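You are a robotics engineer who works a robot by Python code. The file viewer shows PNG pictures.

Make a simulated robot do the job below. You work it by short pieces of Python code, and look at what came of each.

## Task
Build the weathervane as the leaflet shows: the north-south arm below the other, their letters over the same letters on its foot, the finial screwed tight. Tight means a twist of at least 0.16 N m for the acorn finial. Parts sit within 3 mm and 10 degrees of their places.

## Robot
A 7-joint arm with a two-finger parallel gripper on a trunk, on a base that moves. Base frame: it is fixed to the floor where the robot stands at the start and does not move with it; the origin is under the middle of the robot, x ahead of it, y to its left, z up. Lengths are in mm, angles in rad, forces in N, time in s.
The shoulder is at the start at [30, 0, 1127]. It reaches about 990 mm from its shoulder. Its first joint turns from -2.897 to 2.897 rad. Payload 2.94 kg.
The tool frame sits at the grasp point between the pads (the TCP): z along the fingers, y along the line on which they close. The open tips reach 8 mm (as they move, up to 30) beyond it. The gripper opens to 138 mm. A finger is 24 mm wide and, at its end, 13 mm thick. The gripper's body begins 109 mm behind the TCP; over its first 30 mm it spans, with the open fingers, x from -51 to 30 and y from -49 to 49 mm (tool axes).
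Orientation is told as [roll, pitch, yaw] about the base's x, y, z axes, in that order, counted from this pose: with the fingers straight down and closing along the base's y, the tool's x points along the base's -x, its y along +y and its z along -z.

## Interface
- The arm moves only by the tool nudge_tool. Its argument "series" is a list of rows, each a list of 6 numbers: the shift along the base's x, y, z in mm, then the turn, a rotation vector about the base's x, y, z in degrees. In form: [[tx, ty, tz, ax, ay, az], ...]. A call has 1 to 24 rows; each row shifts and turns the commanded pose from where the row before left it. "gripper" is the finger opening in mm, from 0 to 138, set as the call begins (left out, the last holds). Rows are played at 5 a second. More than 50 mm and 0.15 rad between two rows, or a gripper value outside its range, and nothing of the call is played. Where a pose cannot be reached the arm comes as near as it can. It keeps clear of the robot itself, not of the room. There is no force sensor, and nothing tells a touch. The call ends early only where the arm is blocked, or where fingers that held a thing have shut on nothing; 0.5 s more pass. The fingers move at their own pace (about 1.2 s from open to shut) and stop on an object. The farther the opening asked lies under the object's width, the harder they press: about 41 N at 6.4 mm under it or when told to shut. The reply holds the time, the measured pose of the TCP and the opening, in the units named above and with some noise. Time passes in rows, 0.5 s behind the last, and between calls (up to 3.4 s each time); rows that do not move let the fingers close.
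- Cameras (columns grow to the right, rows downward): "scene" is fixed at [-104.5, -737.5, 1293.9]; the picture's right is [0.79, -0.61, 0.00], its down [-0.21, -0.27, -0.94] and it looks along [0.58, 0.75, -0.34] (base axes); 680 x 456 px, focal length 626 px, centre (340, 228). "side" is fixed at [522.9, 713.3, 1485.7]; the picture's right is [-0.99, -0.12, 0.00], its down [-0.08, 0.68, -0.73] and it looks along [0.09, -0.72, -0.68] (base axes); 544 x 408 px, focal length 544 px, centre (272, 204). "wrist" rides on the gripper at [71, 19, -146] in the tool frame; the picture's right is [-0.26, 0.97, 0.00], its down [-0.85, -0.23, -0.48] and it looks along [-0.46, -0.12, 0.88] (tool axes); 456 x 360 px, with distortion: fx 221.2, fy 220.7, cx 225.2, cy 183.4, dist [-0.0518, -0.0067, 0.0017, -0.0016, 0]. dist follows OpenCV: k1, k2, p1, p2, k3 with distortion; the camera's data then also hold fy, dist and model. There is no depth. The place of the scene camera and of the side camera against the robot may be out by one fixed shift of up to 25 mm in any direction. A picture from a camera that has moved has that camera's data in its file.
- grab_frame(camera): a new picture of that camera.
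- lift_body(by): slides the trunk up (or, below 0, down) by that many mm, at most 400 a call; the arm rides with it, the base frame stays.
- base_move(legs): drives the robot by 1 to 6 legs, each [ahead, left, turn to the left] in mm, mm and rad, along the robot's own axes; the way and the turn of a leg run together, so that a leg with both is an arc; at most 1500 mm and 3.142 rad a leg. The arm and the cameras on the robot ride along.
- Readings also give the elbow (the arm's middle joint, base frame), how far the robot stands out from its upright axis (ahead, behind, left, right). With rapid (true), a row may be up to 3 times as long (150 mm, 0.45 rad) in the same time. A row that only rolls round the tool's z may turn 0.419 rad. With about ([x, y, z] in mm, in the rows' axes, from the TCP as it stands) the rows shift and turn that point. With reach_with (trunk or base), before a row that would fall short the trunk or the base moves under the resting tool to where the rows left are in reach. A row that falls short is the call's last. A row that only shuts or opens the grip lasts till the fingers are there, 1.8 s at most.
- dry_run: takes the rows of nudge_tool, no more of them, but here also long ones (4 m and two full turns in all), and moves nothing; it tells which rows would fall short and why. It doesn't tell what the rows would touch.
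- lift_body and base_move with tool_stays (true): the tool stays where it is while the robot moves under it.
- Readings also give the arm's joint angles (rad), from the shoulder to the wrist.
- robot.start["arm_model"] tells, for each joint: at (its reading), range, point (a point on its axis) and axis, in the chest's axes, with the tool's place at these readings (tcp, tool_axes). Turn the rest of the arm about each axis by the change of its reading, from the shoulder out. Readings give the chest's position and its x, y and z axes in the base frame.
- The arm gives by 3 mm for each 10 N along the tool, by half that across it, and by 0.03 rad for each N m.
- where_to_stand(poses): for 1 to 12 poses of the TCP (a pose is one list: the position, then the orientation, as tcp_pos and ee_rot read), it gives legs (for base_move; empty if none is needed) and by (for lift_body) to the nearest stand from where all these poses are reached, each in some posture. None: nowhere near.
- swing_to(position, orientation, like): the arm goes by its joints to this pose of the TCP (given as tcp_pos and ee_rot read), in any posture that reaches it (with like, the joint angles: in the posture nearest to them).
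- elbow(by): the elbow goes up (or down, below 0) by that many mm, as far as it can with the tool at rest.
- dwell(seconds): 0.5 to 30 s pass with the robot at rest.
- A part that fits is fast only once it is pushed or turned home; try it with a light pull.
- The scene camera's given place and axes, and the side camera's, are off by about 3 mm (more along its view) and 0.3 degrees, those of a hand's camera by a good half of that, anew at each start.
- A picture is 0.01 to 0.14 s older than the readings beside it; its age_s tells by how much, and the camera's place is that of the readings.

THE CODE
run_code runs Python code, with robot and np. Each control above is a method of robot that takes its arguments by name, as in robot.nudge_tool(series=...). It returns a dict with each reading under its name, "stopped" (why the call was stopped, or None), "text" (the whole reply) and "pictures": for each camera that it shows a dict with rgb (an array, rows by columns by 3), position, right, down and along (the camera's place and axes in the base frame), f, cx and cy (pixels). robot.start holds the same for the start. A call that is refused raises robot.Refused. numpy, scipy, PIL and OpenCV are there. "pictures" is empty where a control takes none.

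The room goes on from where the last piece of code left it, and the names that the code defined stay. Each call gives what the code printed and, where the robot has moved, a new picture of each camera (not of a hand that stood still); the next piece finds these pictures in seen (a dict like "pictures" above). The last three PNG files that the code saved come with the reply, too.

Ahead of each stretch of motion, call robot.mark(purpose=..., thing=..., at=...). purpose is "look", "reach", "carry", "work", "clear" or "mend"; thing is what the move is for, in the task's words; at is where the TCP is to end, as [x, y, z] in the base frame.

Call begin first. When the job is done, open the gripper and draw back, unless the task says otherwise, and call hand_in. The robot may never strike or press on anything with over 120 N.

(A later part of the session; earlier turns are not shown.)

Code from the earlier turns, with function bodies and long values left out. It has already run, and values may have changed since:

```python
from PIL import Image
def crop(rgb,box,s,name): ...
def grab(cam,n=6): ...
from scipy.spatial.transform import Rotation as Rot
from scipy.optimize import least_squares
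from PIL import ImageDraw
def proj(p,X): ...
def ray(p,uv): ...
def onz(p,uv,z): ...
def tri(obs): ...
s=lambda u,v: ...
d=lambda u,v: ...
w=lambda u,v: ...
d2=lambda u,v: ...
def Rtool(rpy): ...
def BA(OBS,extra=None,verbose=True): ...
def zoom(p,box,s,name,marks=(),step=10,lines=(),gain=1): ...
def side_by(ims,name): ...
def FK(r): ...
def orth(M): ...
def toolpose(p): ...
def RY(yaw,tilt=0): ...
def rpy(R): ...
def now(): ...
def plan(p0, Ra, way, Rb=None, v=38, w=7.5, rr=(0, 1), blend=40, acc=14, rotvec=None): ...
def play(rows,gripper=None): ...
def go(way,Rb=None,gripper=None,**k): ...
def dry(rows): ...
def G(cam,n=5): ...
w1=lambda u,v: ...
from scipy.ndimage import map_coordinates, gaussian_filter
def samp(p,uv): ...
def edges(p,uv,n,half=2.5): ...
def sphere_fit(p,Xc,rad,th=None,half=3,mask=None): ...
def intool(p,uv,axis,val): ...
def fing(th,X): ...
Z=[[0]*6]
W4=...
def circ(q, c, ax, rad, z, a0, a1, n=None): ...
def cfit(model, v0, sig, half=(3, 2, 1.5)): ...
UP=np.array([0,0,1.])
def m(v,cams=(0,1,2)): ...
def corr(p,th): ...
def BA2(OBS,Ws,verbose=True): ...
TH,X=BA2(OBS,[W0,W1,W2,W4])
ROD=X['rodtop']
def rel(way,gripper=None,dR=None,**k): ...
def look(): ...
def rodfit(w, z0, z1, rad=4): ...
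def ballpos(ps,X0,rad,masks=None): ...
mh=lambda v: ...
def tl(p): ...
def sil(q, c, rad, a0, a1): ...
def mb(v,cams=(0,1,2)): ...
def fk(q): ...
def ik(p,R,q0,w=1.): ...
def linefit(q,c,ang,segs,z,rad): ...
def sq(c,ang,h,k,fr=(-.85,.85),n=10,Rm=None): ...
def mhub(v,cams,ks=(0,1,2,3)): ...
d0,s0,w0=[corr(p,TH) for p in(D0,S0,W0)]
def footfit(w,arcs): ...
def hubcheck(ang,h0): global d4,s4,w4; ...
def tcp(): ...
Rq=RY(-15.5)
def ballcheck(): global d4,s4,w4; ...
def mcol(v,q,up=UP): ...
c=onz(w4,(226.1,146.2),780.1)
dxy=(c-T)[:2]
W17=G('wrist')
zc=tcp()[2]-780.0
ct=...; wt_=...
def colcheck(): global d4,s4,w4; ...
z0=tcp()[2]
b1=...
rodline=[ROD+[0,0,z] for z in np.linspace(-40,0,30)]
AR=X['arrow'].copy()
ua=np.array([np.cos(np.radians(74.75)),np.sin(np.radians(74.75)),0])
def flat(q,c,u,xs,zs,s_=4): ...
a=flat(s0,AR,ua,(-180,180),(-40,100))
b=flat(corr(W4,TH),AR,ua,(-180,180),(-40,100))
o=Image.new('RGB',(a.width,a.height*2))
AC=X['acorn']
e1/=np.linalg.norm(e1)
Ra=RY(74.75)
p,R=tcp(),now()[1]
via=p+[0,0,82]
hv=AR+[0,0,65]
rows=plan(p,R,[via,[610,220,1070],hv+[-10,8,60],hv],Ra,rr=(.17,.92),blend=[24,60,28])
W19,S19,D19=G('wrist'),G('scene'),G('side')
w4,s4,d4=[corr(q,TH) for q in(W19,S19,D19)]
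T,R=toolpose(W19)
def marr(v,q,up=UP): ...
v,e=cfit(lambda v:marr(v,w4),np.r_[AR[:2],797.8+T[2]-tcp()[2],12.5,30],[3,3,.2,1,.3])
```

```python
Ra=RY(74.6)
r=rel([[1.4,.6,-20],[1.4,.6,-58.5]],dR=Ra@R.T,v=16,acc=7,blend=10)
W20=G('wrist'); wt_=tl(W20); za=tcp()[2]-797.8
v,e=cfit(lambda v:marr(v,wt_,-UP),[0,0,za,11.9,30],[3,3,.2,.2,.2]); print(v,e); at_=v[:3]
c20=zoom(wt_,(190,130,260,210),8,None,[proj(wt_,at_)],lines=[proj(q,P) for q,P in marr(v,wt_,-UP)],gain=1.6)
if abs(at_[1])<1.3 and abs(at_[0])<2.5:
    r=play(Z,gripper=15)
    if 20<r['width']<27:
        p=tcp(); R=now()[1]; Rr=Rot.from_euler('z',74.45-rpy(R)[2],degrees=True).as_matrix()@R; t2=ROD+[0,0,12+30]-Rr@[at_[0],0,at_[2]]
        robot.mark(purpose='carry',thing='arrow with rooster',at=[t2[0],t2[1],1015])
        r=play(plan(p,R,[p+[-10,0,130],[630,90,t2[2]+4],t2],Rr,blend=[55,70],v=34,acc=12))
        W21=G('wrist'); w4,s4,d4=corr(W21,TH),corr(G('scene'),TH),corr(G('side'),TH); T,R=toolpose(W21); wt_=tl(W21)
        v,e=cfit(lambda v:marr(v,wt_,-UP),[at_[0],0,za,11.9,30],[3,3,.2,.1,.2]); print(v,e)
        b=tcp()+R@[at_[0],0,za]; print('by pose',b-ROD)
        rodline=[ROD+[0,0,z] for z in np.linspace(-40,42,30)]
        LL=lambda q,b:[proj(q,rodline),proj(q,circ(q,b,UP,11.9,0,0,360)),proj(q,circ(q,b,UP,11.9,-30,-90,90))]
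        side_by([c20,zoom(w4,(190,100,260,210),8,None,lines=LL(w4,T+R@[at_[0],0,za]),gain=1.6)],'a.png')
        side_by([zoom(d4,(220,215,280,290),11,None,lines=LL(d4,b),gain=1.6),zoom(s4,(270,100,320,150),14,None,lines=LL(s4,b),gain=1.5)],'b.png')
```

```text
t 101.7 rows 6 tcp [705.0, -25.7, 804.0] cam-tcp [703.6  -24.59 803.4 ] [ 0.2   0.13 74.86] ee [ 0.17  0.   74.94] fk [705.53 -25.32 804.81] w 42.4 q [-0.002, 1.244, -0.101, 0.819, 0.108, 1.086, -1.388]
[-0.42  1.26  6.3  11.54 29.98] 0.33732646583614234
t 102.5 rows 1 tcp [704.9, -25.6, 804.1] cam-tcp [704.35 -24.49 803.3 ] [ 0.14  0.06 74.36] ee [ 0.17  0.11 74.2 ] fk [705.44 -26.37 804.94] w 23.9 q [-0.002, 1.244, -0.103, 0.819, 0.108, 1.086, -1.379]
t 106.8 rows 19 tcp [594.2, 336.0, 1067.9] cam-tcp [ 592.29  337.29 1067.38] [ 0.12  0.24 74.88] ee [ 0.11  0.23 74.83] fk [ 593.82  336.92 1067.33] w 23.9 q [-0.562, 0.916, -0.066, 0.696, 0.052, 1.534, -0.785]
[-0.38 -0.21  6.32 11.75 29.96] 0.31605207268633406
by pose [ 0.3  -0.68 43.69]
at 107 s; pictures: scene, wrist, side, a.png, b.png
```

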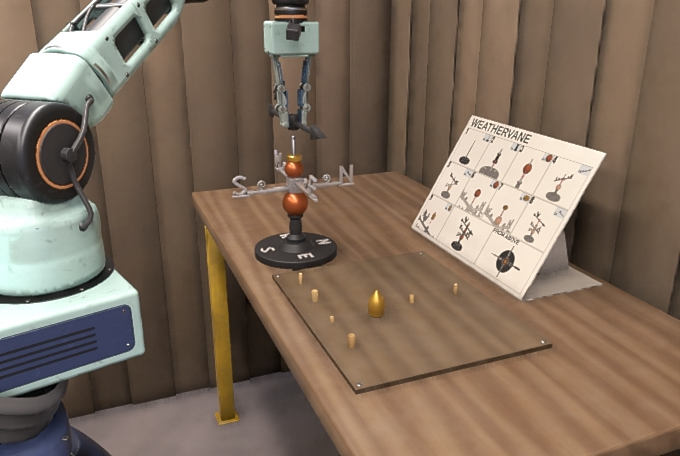

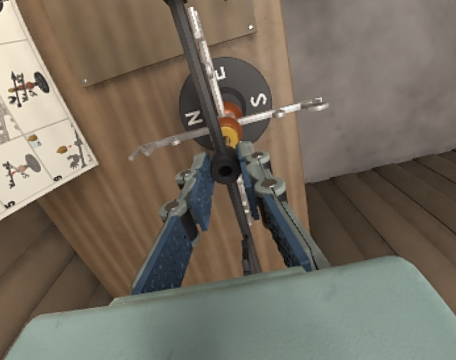

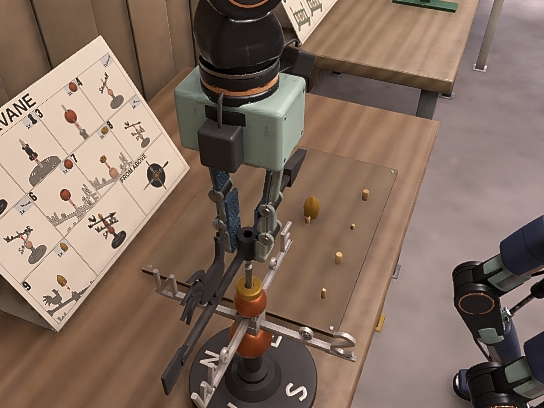

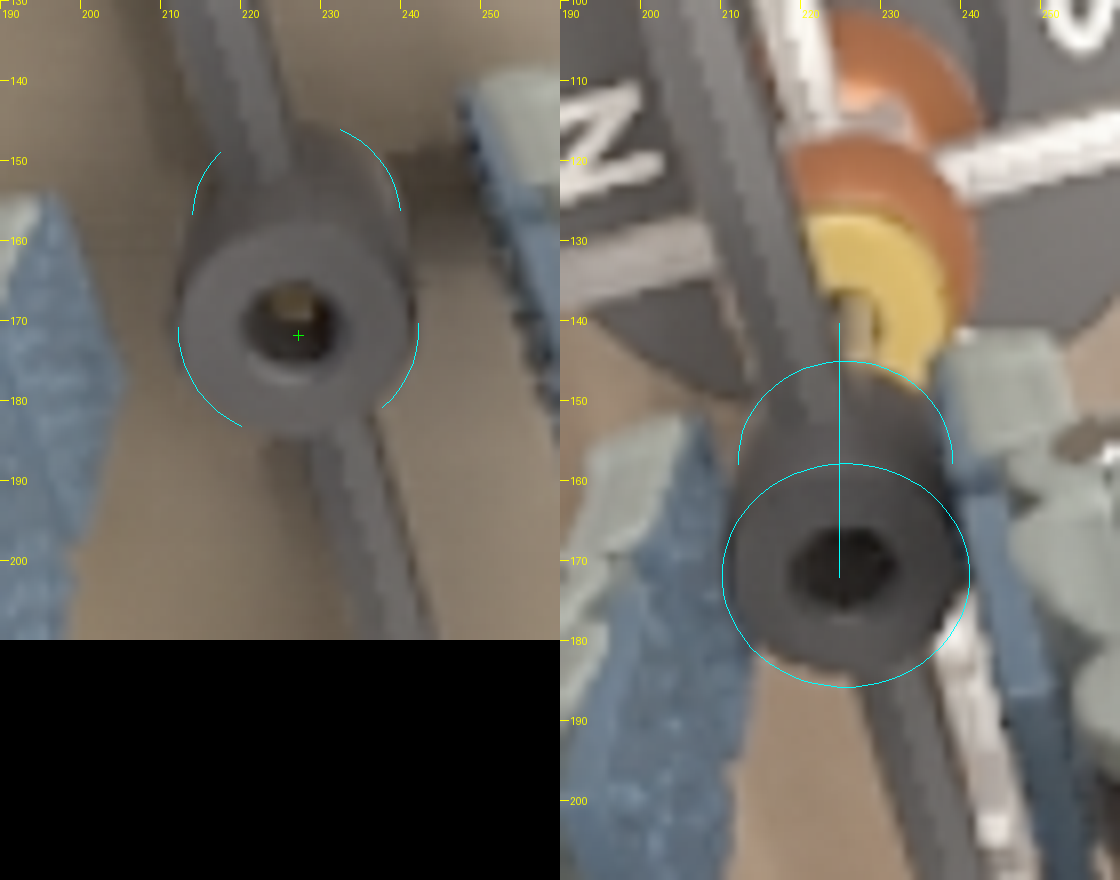

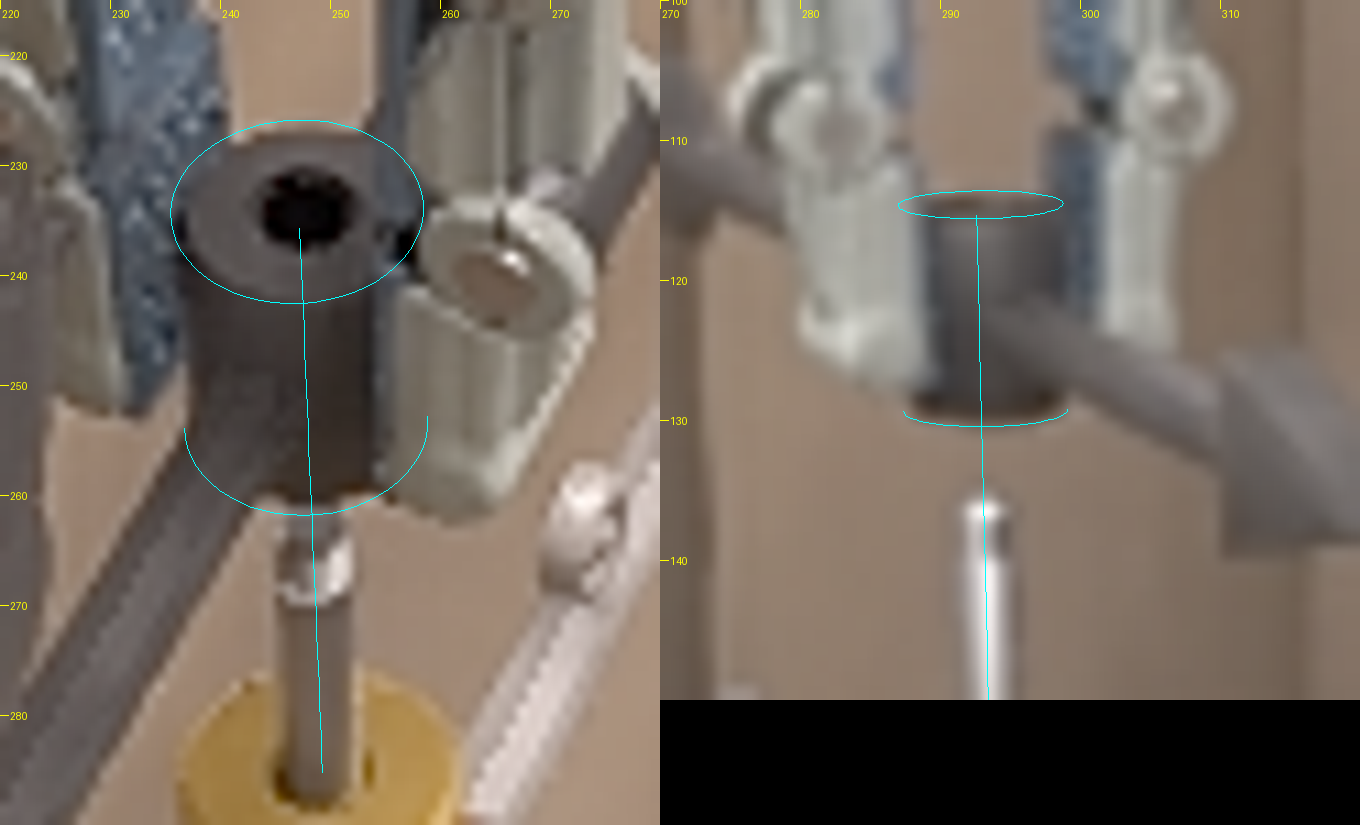

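```python
ua=np.array([np.cos(np.radians(74.8)),np.sin(np.radians(74.8)),0])
keyp=[(176,0),(176,-28),(-112,0),(-112,-30),(-176,-15),(46,47),(135,28)]
K=lambda c,u:[c+u*a+UP*z for a,z in keyp]
side_by([zoom(d4,(150,135,320,405),3.5,None,proj(d4,K(b,ua)),gain=1.5,step=20),zoom(s4,(250,70,340,150),9,None,proj(s4,K(b,ua)),gain=1.5)],'a.png')
side_by([zoom(W20,(150,0,290,280),4,None,gain=1.5,step=20),zoom(W21,(150,0,290,280),4,None,gain=1.5,step=20)],'b.png')
v,e=cfit(lambda v:[(d4,circ(d4,v[:3],UP,v[3],0,-140,50)),(d4,circ(d4,v[:3],UP,v[3],0,160,200))],np.r_[b,11],[3,3,.05,1]); print(v,v[:3]-ROD,e)
print('collar',cfit(lambda v:[(d4,circ(d4,v[:3],UP,v[3],-.7,-150,-80)),(d4,circ(d4,v[:3],UP,v[3],-.7,80,150)),(s4,circ(s4,v[:3],UP,v[3],-.7,-150,-100)),(s4,circ(s4,v[:3],UP,v[3],-.7,100,150))],[593.2,337.8,978,15],[.5,.3,3,.2]))
```

```text
[ 592.81  337.32 1061.26   11.19] [-0.42 -0.48 43.69] 0.18941053783591616
collar (array([593.39, 337.38, 974.26,  15.2 ]), np.float64(0.4184194939114998))
at 107 s; pictures: a.png, b.png
```

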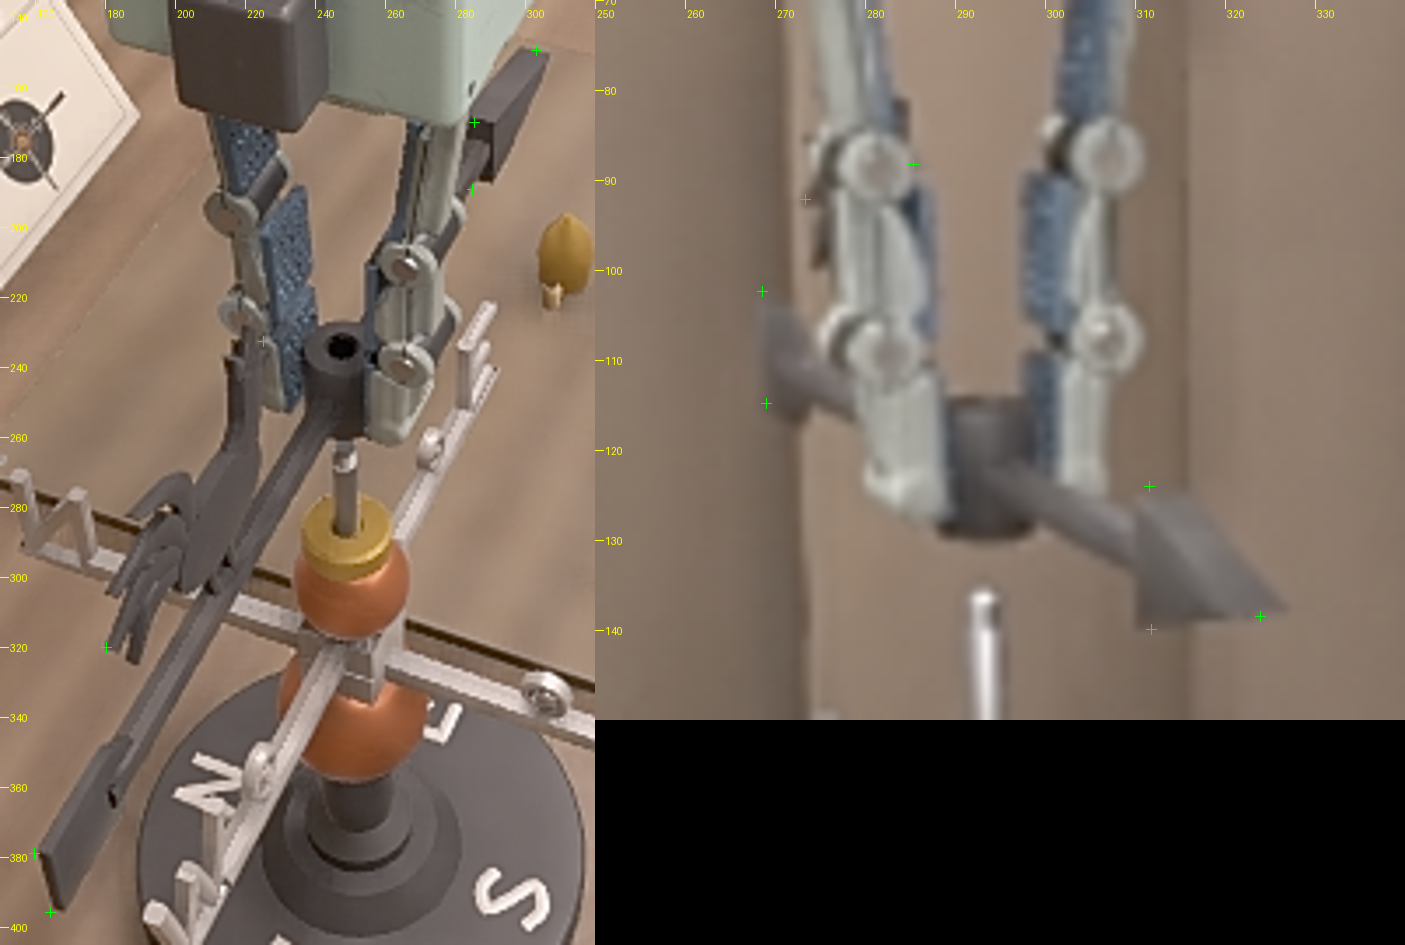

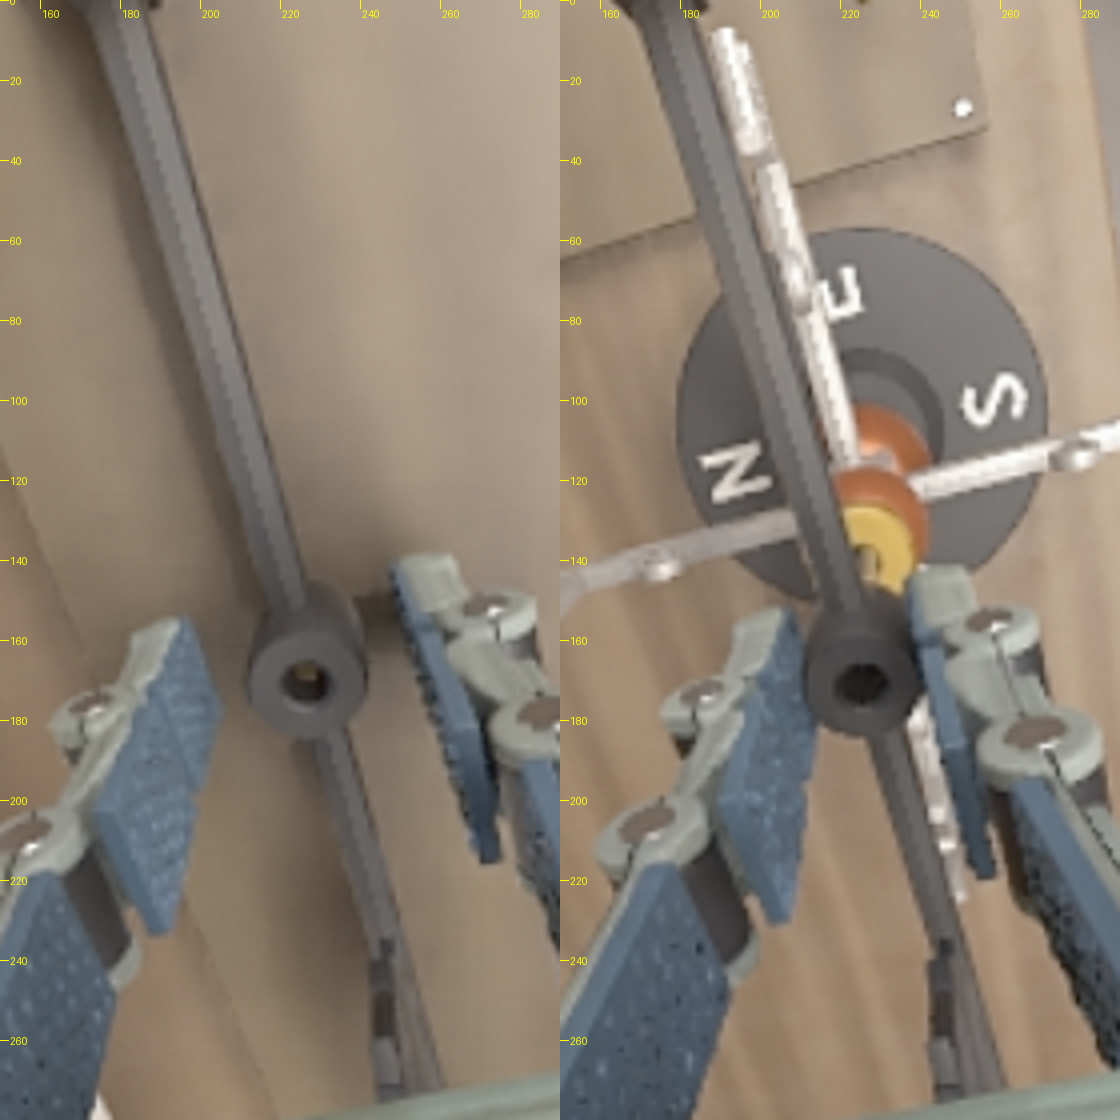

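```python
def arrcheck():
    global w4,s4,d4
    Wn=G('wrist'); w4,s4,d4=corr(Wn,TH),corr(G('scene'),TH),corr(G('side'),TH); wt_=tl(Wn)
    v,e=cfit(lambda v:marr(v,wt_,-UP),[-.4,0,za,11.75,30],[3,3,.2,.1,.2]); print('hub in tool',v,e); return v[:3]
z0=tcp()[2]; R=now()[1]
r=rel([[.6,.5,-7],[.6,.5,-23]],dR=RY(74.6)@R.T,v=10,acc=7,blend=3)
b1=arrcheck(); print(tcp()[2]-z0)
if abs(tcp()[2]-z0+23)<1.5 and np.abs(b1[:2]-[-.4,0]).max()<1:
    r=rel([[0,0,-31.5]],v=10,acc=6)
    b1=arrcheck(); print(tcp()[2]-z0,tcp()+Ra@b1-ROD)
rodline=[ROD+[0,0,z] for z in np.linspace(-10,0,30)]
side_by([zoom(d4,(220,245,280,320),10,None,lines=[proj(d4,rodline)],gain=1.5),zoom(s4,(265,120,325,180),13,None,lines=[proj(s4,rodline)],gain=1.3)],'a.png')
```

```text
t 107.8 rows 4 tcp [594.3, 338.3, 1043.3] cam-tcp [ 593.6  338.6 1042.6] [ 0.01 -0.07 74.32] ee [ 0.06 -0.17 74.31] fk [ 593.89  337.98 1044.17] w 23.9 q [-0.564, 0.909, -0.065, 0.775, 0.054, 1.457, -0.78]
hub in tool [-0.07 -0.23  6.3  11.67 29.97] 0.24474018606430958
-24.1774667378927
t 109.1 rows 5 tcp [592.6, 337.6, 1014.8] cam-tcp [ 594.75  337.97 1013.44] [-0.11 -0.14 74.4 ] ee [-0.06 -0.29 74.31] fk [ 593.6   337.84 1013.66] w 23.9 q [-0.583, 0.916, -0.105, 0.852, 0.087, 1.374, -0.796]
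hub in tool [ 0.33 -0.04  6.26 11.78 30.01] 0.2735790576528987
-53.5691516116251 [ 0.37 -0.33 -9.86]
at 109 s; pictures: scene, wrist, side, a.png
```

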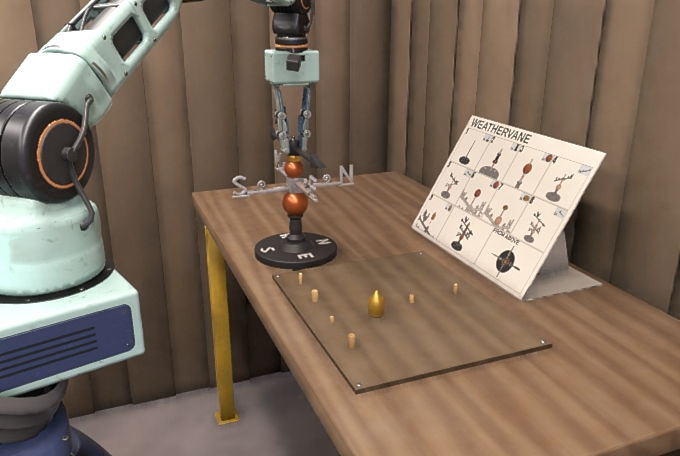

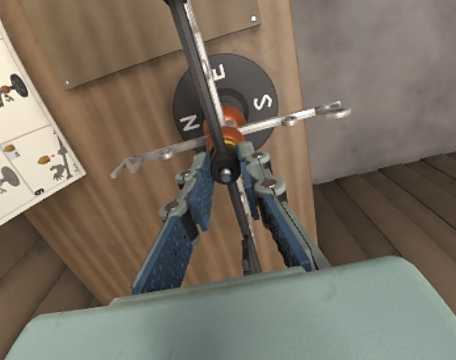

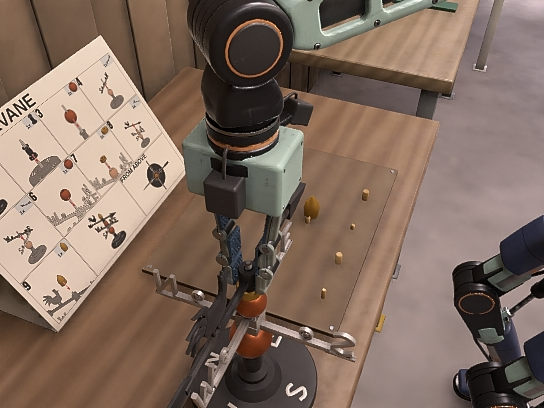

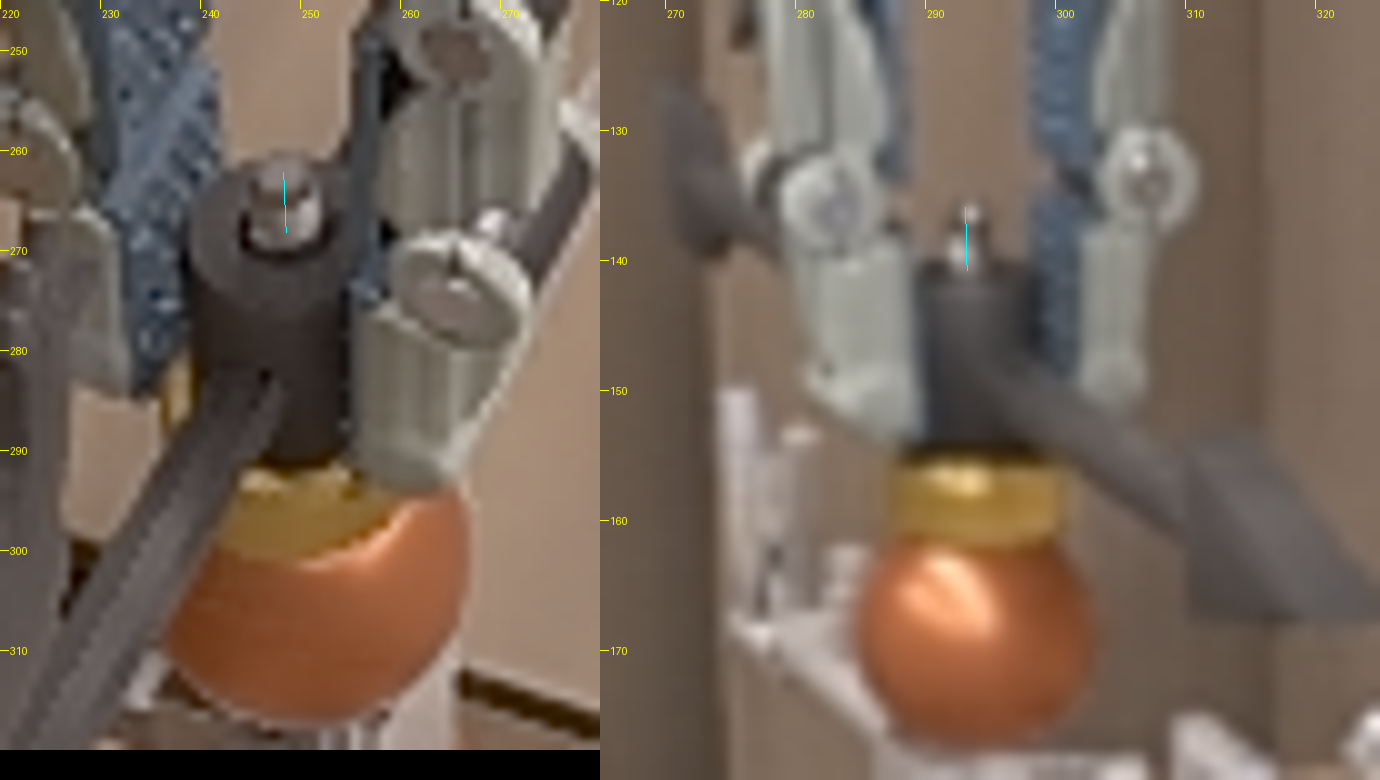

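```python
Rf=RY(74.5); p,R=tcp(),now()[1]; via=p+[0,0,65]; AC=np.array([534.1,-.5,767.7]); hv=AC+[0,0,95]
rows=plan(p,R,[via,[552,150,1065],hv+[2,10,55],hv],Rf,blend=[26,50,25]); print(len(rows))
robot.mark(purpose='clear',thing='arrow with rooster',at=via.tolist())
play(Z,gripper=44)
robot.mark(purpose='reach',thing='acorn finial',at=(AC+[0,0,35]).tolist())
r=play(rows)
W22,S22,D22=G('wrist'),G('scene',10),G('side',10); w4,s4,d4=[corr(q,TH) for q in(W22,S22,D22)]; T,R=toolpose(W22)
prof=[(0,13),(10,13.8),(20,14.2),(28,13.5),(35,10.5),(42,5),(48,1)]
LA=lambda q,c,up=UP:[proj(q,circ(q,c,up,rr,z,0,360)) for z,rr in (prof[0],prof[2],prof[-1])]
side_by([zoom(s4,(265,120,325,180),12,None,gain=1.2),zoom(w4,(190,105,260,185),10,None,lines=LA(w4,AC),gain=1.2)],'b.png')
zoom(d4,(225,245,275,305),14,'a.png',gain=1.5,step=5)
print(AC-T)
```

```text
16
t 109.8 rows 1 tcp [593.8, 337.5, 1011.9] cam-tcp [ 593.1   337.84 1011.67] [-0.14 -0.24 74.48] ee [-0.06 -0.29 74.31] fk [ 593.8   337.84 1012.62] w 44.6 q [-0.583, 0.916, -0.105, 0.855, 0.087, 1.37, -0.796]
t 113.4 rows 16 tcp [534.8, -1.4, 859.7] cam-tcp [534.36   0.67 860.08] [-0.13  0.07 74.3 ] ee [ 0.    0.06 74.31] fk [534.97  -1.74 860.06] w 44.6 q [-0.096, 0.696, -0.131, 1.763, 0.131, 0.691, -1.401]
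[ -0.26  -1.17 -92.38]
at 113 s; pictures: scene, wrist, side, b.png, a.png
```

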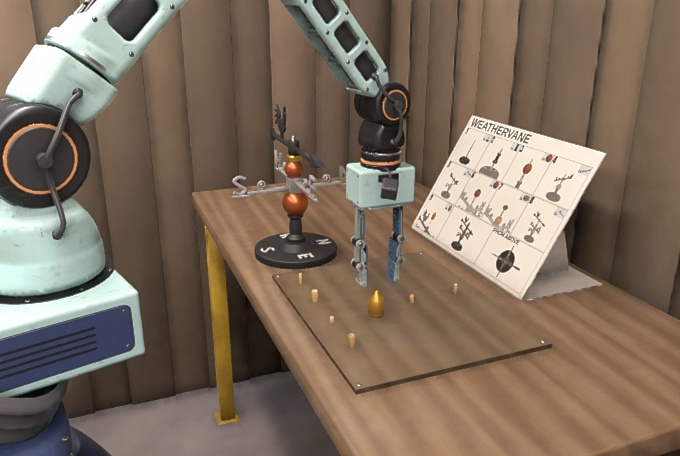

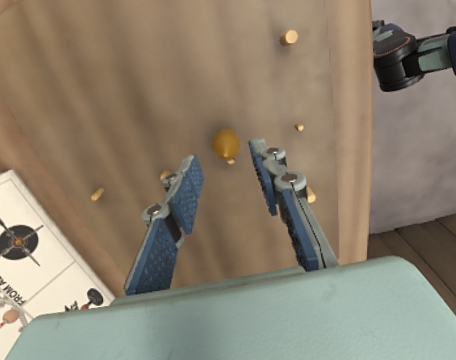

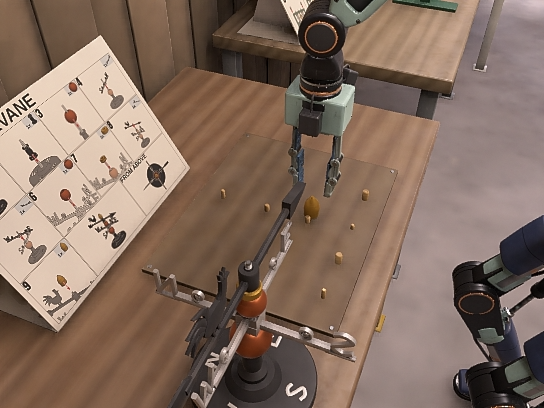

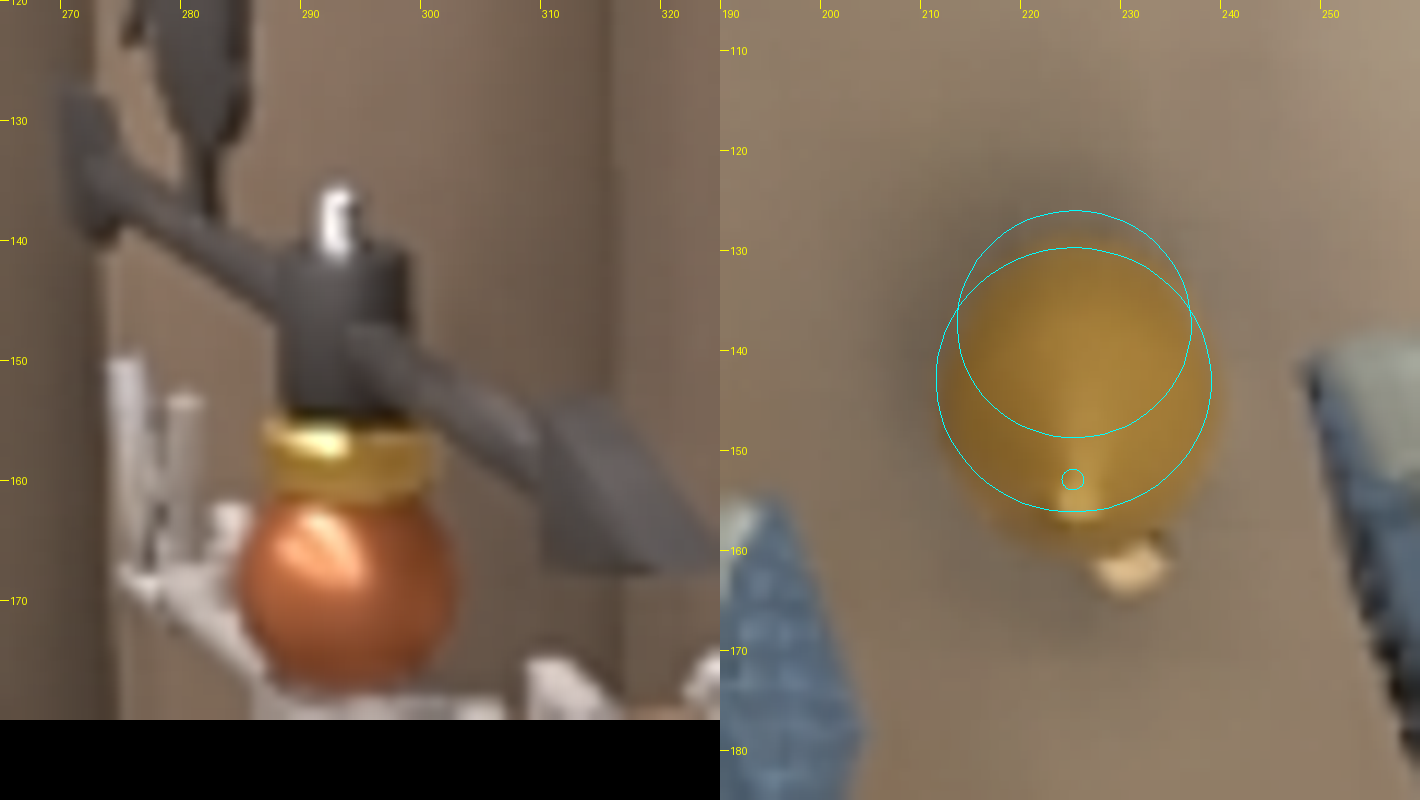

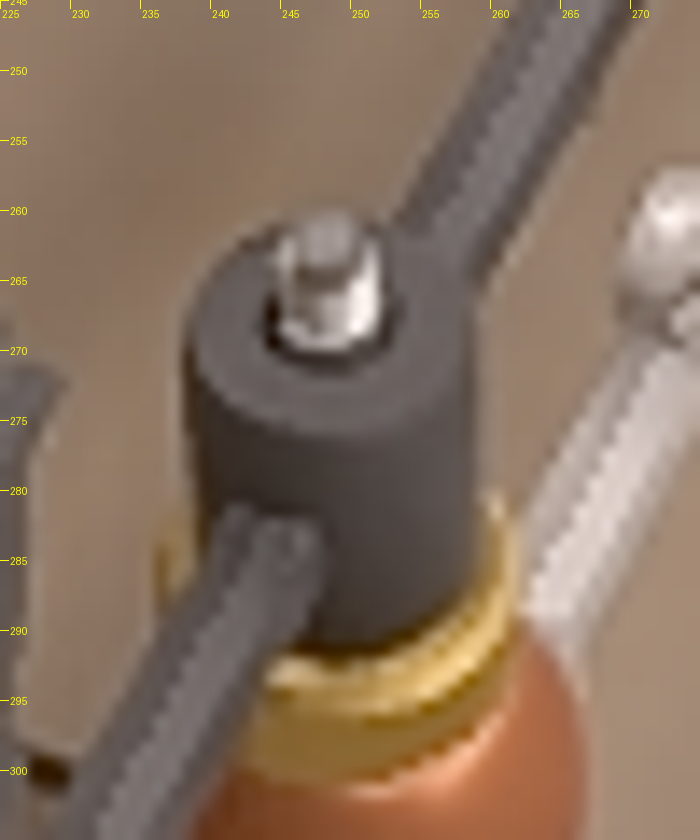

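```python
r=rel([[0,.8,-20],[0,.8,-57.4]],v=16,acc=7,blend=10)
W23=G('wrist'); wt_=tl(W23); zf=tcp()[2]-767.7; print(zf)
def macorn(v,q,up): return [(q,circ(q,v[:3],up,v[3],22,a,b)) for a,b in((75,125),(235,285))]+[(q,circ(q,v[:3],up,v[4],.5,-50,50))]
v,e=cfit(lambda v:macorn(v,wt_,-UP),[0,0,zf,14.6,12.5],[3,3,.1,.5,.3]); print(v,e); ft=v[:3]
c23=zoom(wt_,(190,130,260,210),8,None,lines=LA(wt_,ft,-UP),gain=1.3); c23.save('a.png')
if abs(ft[1])<1.3 and abs(ft[0])<2.5:
    r=play(Z,gripper=20)
    if 25<r['width']<32:
        p=tcp(); R=now()[1]; Rr=RY(186); t2=ROD+[0,0,12+zf]
        robot.mark(purpose='carry',thing='acorn finial',at=[t2[0],t2[1],1047])
        rows=plan(p,R,[p+[0,0,130],[560,115,t2[2]+4],t2],Rr,blend=[55,70],rr=(.12,.97),w=8.3,v=40); print(len(rows))
        r=play(rows)
        W24=G('wrist'); w4,s4,d4=corr(W24,TH),corr(G('scene'),TH),corr(G('side'),TH); T,R=toolpose(W24); wt_=tl(W24)
        b=tcp()+R@[ft[0],0,zf]; print('by pose',b-ROD)
        rodline=[ROD+[0,0,z] for z in np.linspace(-10,62,30)]
        side_by([c23,zoom(w4,(190,100,260,210),8,None,lines=LA(w4,T+R@[ft[0],0,zf])+[proj(w4,rodline)],gain=1.3)],'a.png')
        side_by([zoom(d4,(215,205,280,290),11,None,lines=LA(d4,b)+[proj(d4,rodline)],gain=1.4),zoom(s4,(270,95,320,150),14,None,lines=LA(s4,b)+[proj(s4,rodline)],gain=1.3)],'b.png')
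```

```text
t 115.1 rows 6 tcp [533.7, -0.1, 803.0] cam-tcp [534.55  -0.29 802.03] [-0.07  0.17 74.38] ee [ 0.    0.11 74.31] fk [534.89   0.23 802.98] w 44.6 q [-0.08, 0.813, -0.105, 1.752, 0.138, 0.585, -1.403]
34.970644518807944
[ 0.31 -0.26 34.97 14.51 12.58] 0.18889992052407456
t 116.2 rows 1 tcp [533.8, -0.1, 803.0] cam-tcp [534.59  -0.26 801.95] [-0.08  0.16 74.38] ee [ 0.    0.06 74.31] fk [534.89   0.23 802.98] w 28.5 q [-0.08, 0.813, -0.105, 1.752, 0.138, 0.585, -1.403]
19
t 120.4 rows 19 tcp [593.8, 338.7, 1066.4] cam-tcp [ 592.44  338.26 1065.68] [   0.1    -0.07 -173.82] ee [   0.34   -0.17 -173.95] fk [ 594.22  337.67 1064.13] w 28.5 q [-0.435, 0.932, 0.304, 0.695, -0.246, 1.543, -2.62]
by pose [ 0.52  0.37 12.86]
at 120 s; pictures: scene, wrist, side, a.png, b.png
```

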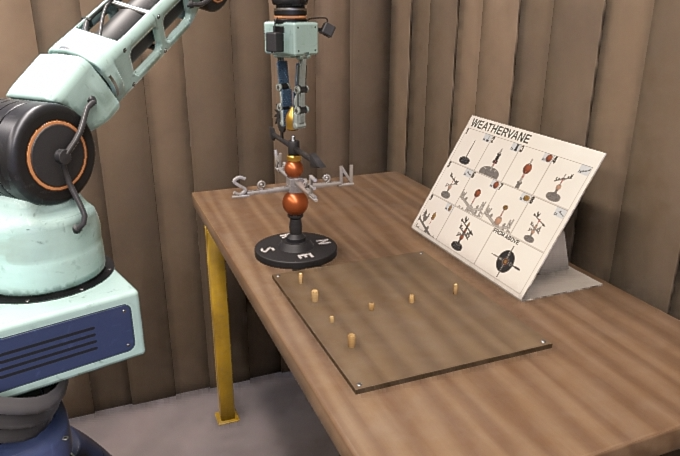

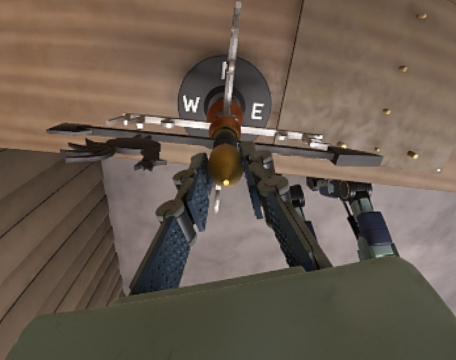

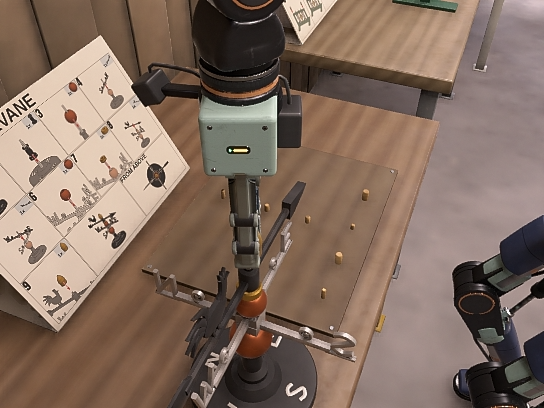

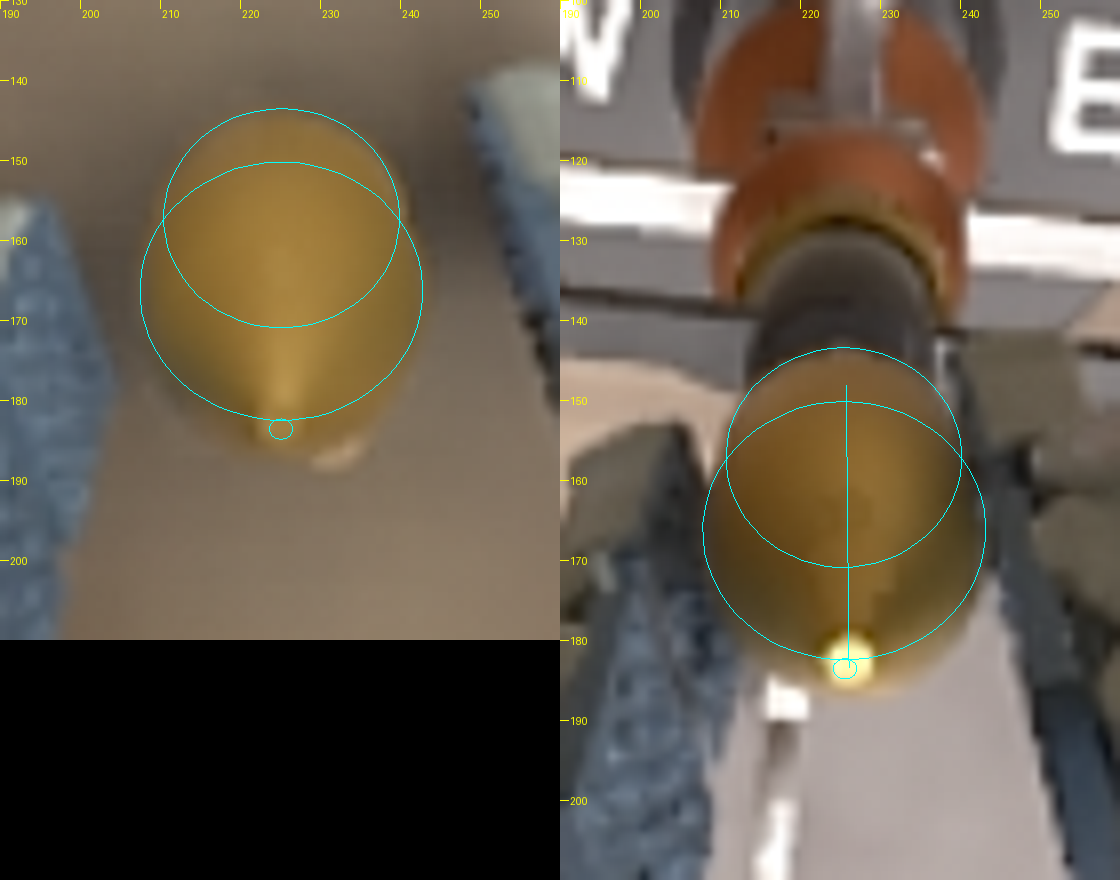

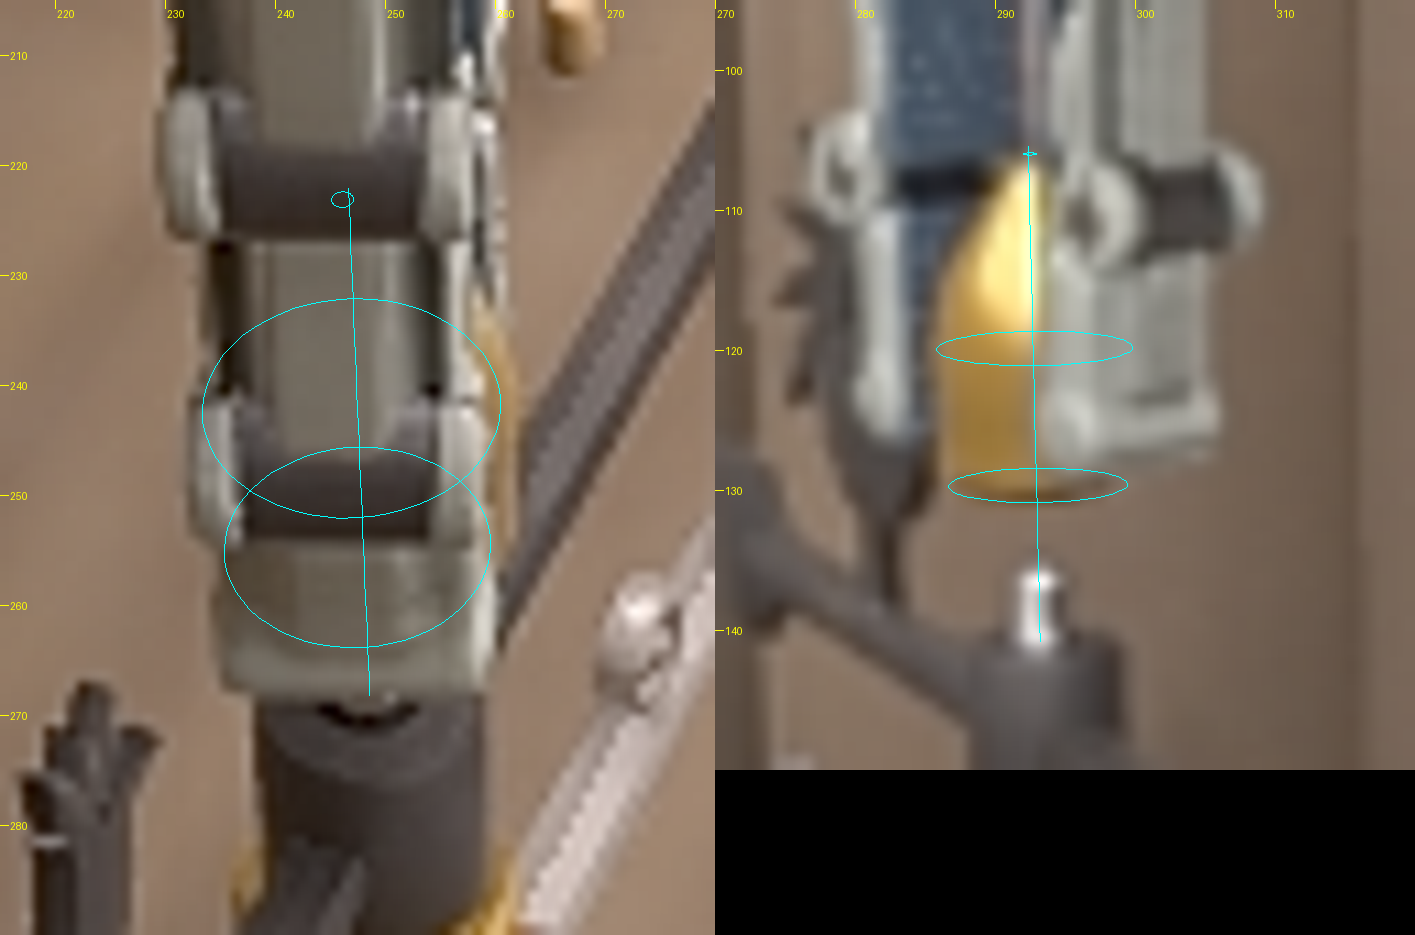

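```python
def shift(a,b,box,guess=(0,0)):
    xs,ys=np.meshgrid(np.arange(box[0],box[2])+.5,np.arange(box[1],box[3])+.5); uv=np.stack([xs,ys],-1)
    A={'rgb':gaussian_filter(a['rgb'],(.7,.7,0))}; B={'rgb':gaussian_filter(b['rgb'],(.7,.7,0))}; ta=samp(A,uv); ta=(ta-ta.mean())/ta.std()
    def f(s):
        tb=samp(B,uv+s); return ((tb-tb.mean())/tb.std()-ta).ravel()
    return least_squares(f,np.array(guess,float)+.01,loss='soft_l1',f_scale=.3,diff_step=None).x
sA,dA,wA=s4,d4,w4; pA=tcp(); R=now()[1]
robot.mark(purpose='work',thing='acorn finial',at=[ROD[0],ROD[1],1043])
r=rel([[.4,.1,-6],[.4,.1,-17]],dR=RY(186)@R.T,v=6,acc=5,blend=3)
w4,s4,d4=look()
bp=pA+[0,0,135]; g=proj(s4,bp-[0,0,17])-proj(s4,bp); sh=shift(sA,s4,(270,24,312,52),g*.9); print('scene',sh,g,17*sh[1]/g[1])
bp=pA+[-5,49,135]; g=proj(d4,bp-[0,0,17])-proj(d4,bp); sh=shift(dA,d4,(208,122,272,172),g*.9); print('side',sh,g,17*sh[1]/g[1])
print(tcp()-pA)
side_by([zoom(wA,(190,110,260,200),7,None,gain=1.3),zoom(w4,(190,110,260,200),7,None,gain=1.3),zoom(s4,(270,100,320,160),11,None,gain=1.3)],'a.png')
```

```text
t 121.5 rows 4 tcp [594.9, 337.3, 1050.8] cam-tcp [ 592.81  337.82 1052.1 ] [   0.15   -0.1  -173.97] ee [   0.29   -0.06 -173.95] fk [ 594.64  337.73 1050.36] w 28.5 q [-0.429, 0.934, 0.305, 0.733, -0.246, 1.504, -2.615]
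scene [0.4  7.75] [0.22 9.03] 14.581926159517517
side [ 0.08 13.8 ] [ 0.83 16.38] 14.323663099343433
[  0.63  -0.59 -14.32]
at 122 s; pictures: scene, wrist, side, a.png
```

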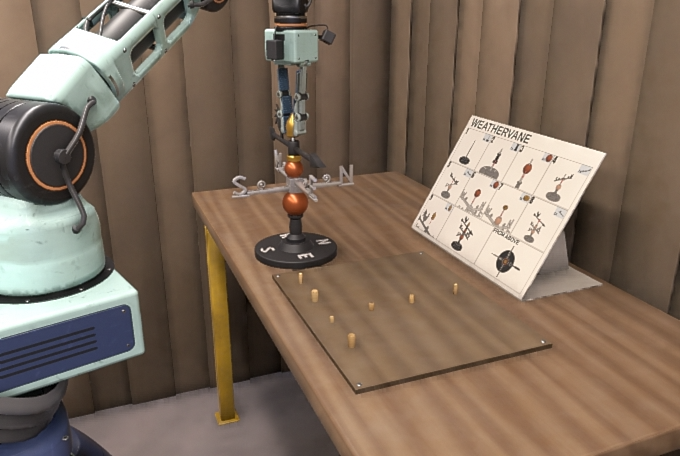

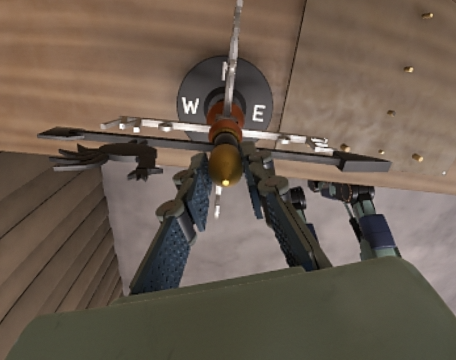

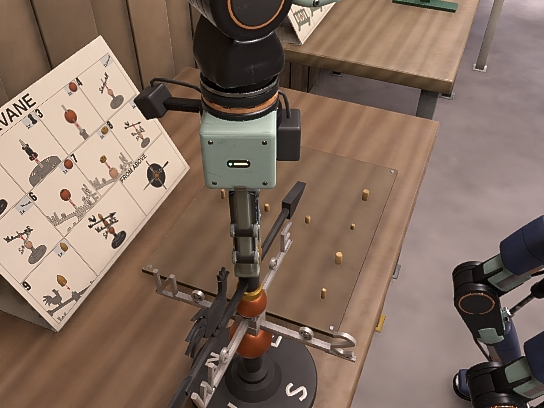

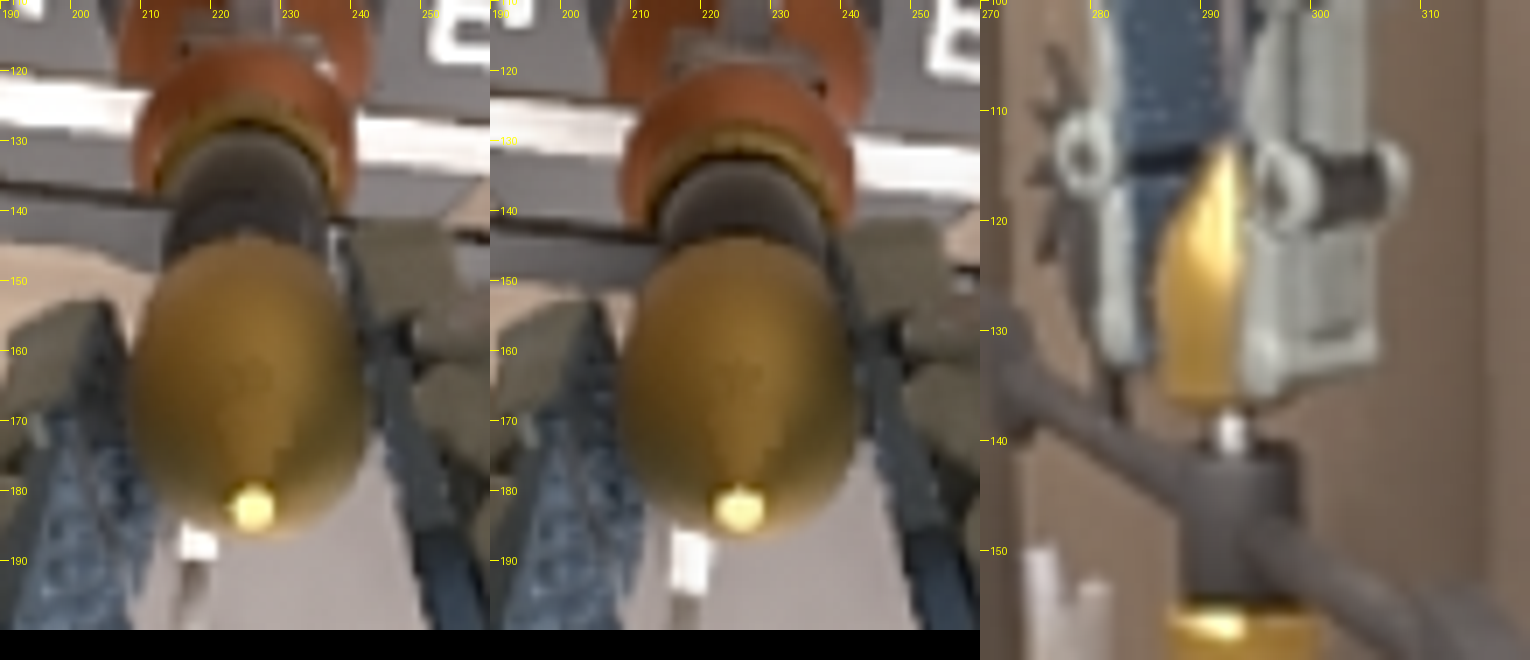

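```python
sB,dB,wB=s4,d4,w4; pB=tcp()
def roll(deg,mx=20):
    n=1
    while True:
        k=np.arange(n); sp=np.minimum(1,np.minimum((k+1)*.5,(n-k)*.5))
        if sp.sum()*mx>=abs(deg)-1e-6: break
        n+=1
    return [[0,0,0,0,0,float(a)] for a in sp/sp.sum()*deg]
def footmove(): return shift(D22,d4,(282,380,312,406)),shift(S22,s4,(257,243,278,256))
r=play(roll(-180))
w4,s4,d4=look()
print(tcp()-pB,'acorn',shift(sB,s4,(284,114,294,137))*2.08,'fingers',shift(sB,s4,(295,105,310,137))*2.05,'foot',footmove())
side_by([zoom(sB,(270,100,320,160),11,None,gain=1.3),zoom(s4,(270,100,320,160),11,None,gain=1.3),zoom(w4,(190,110,260,200),6,None,gain=1.3)],'a.png')
```

```text
t 124.0 rows 10 tcp [593.0, 338.7, 1050.6] cam-tcp [ 592.92  337.9  1050.39] [0.05 0.09 6.05] ee [0.11 0.11 6.13] fk [ 593.83  338.36 1051.69] w 28.5 q [-0.621, 0.92, -0.22, 0.749, 0.176, 1.487, 0.365]
[-0.87  0.7  -0.19] acorn [0.04 0.2 ] fingers [-0.39  0.83] foot (array([ 0.01, -0.01]), array([-0., -0.]))
at 124 s; pictures: scene, wrist, side, a.png
```

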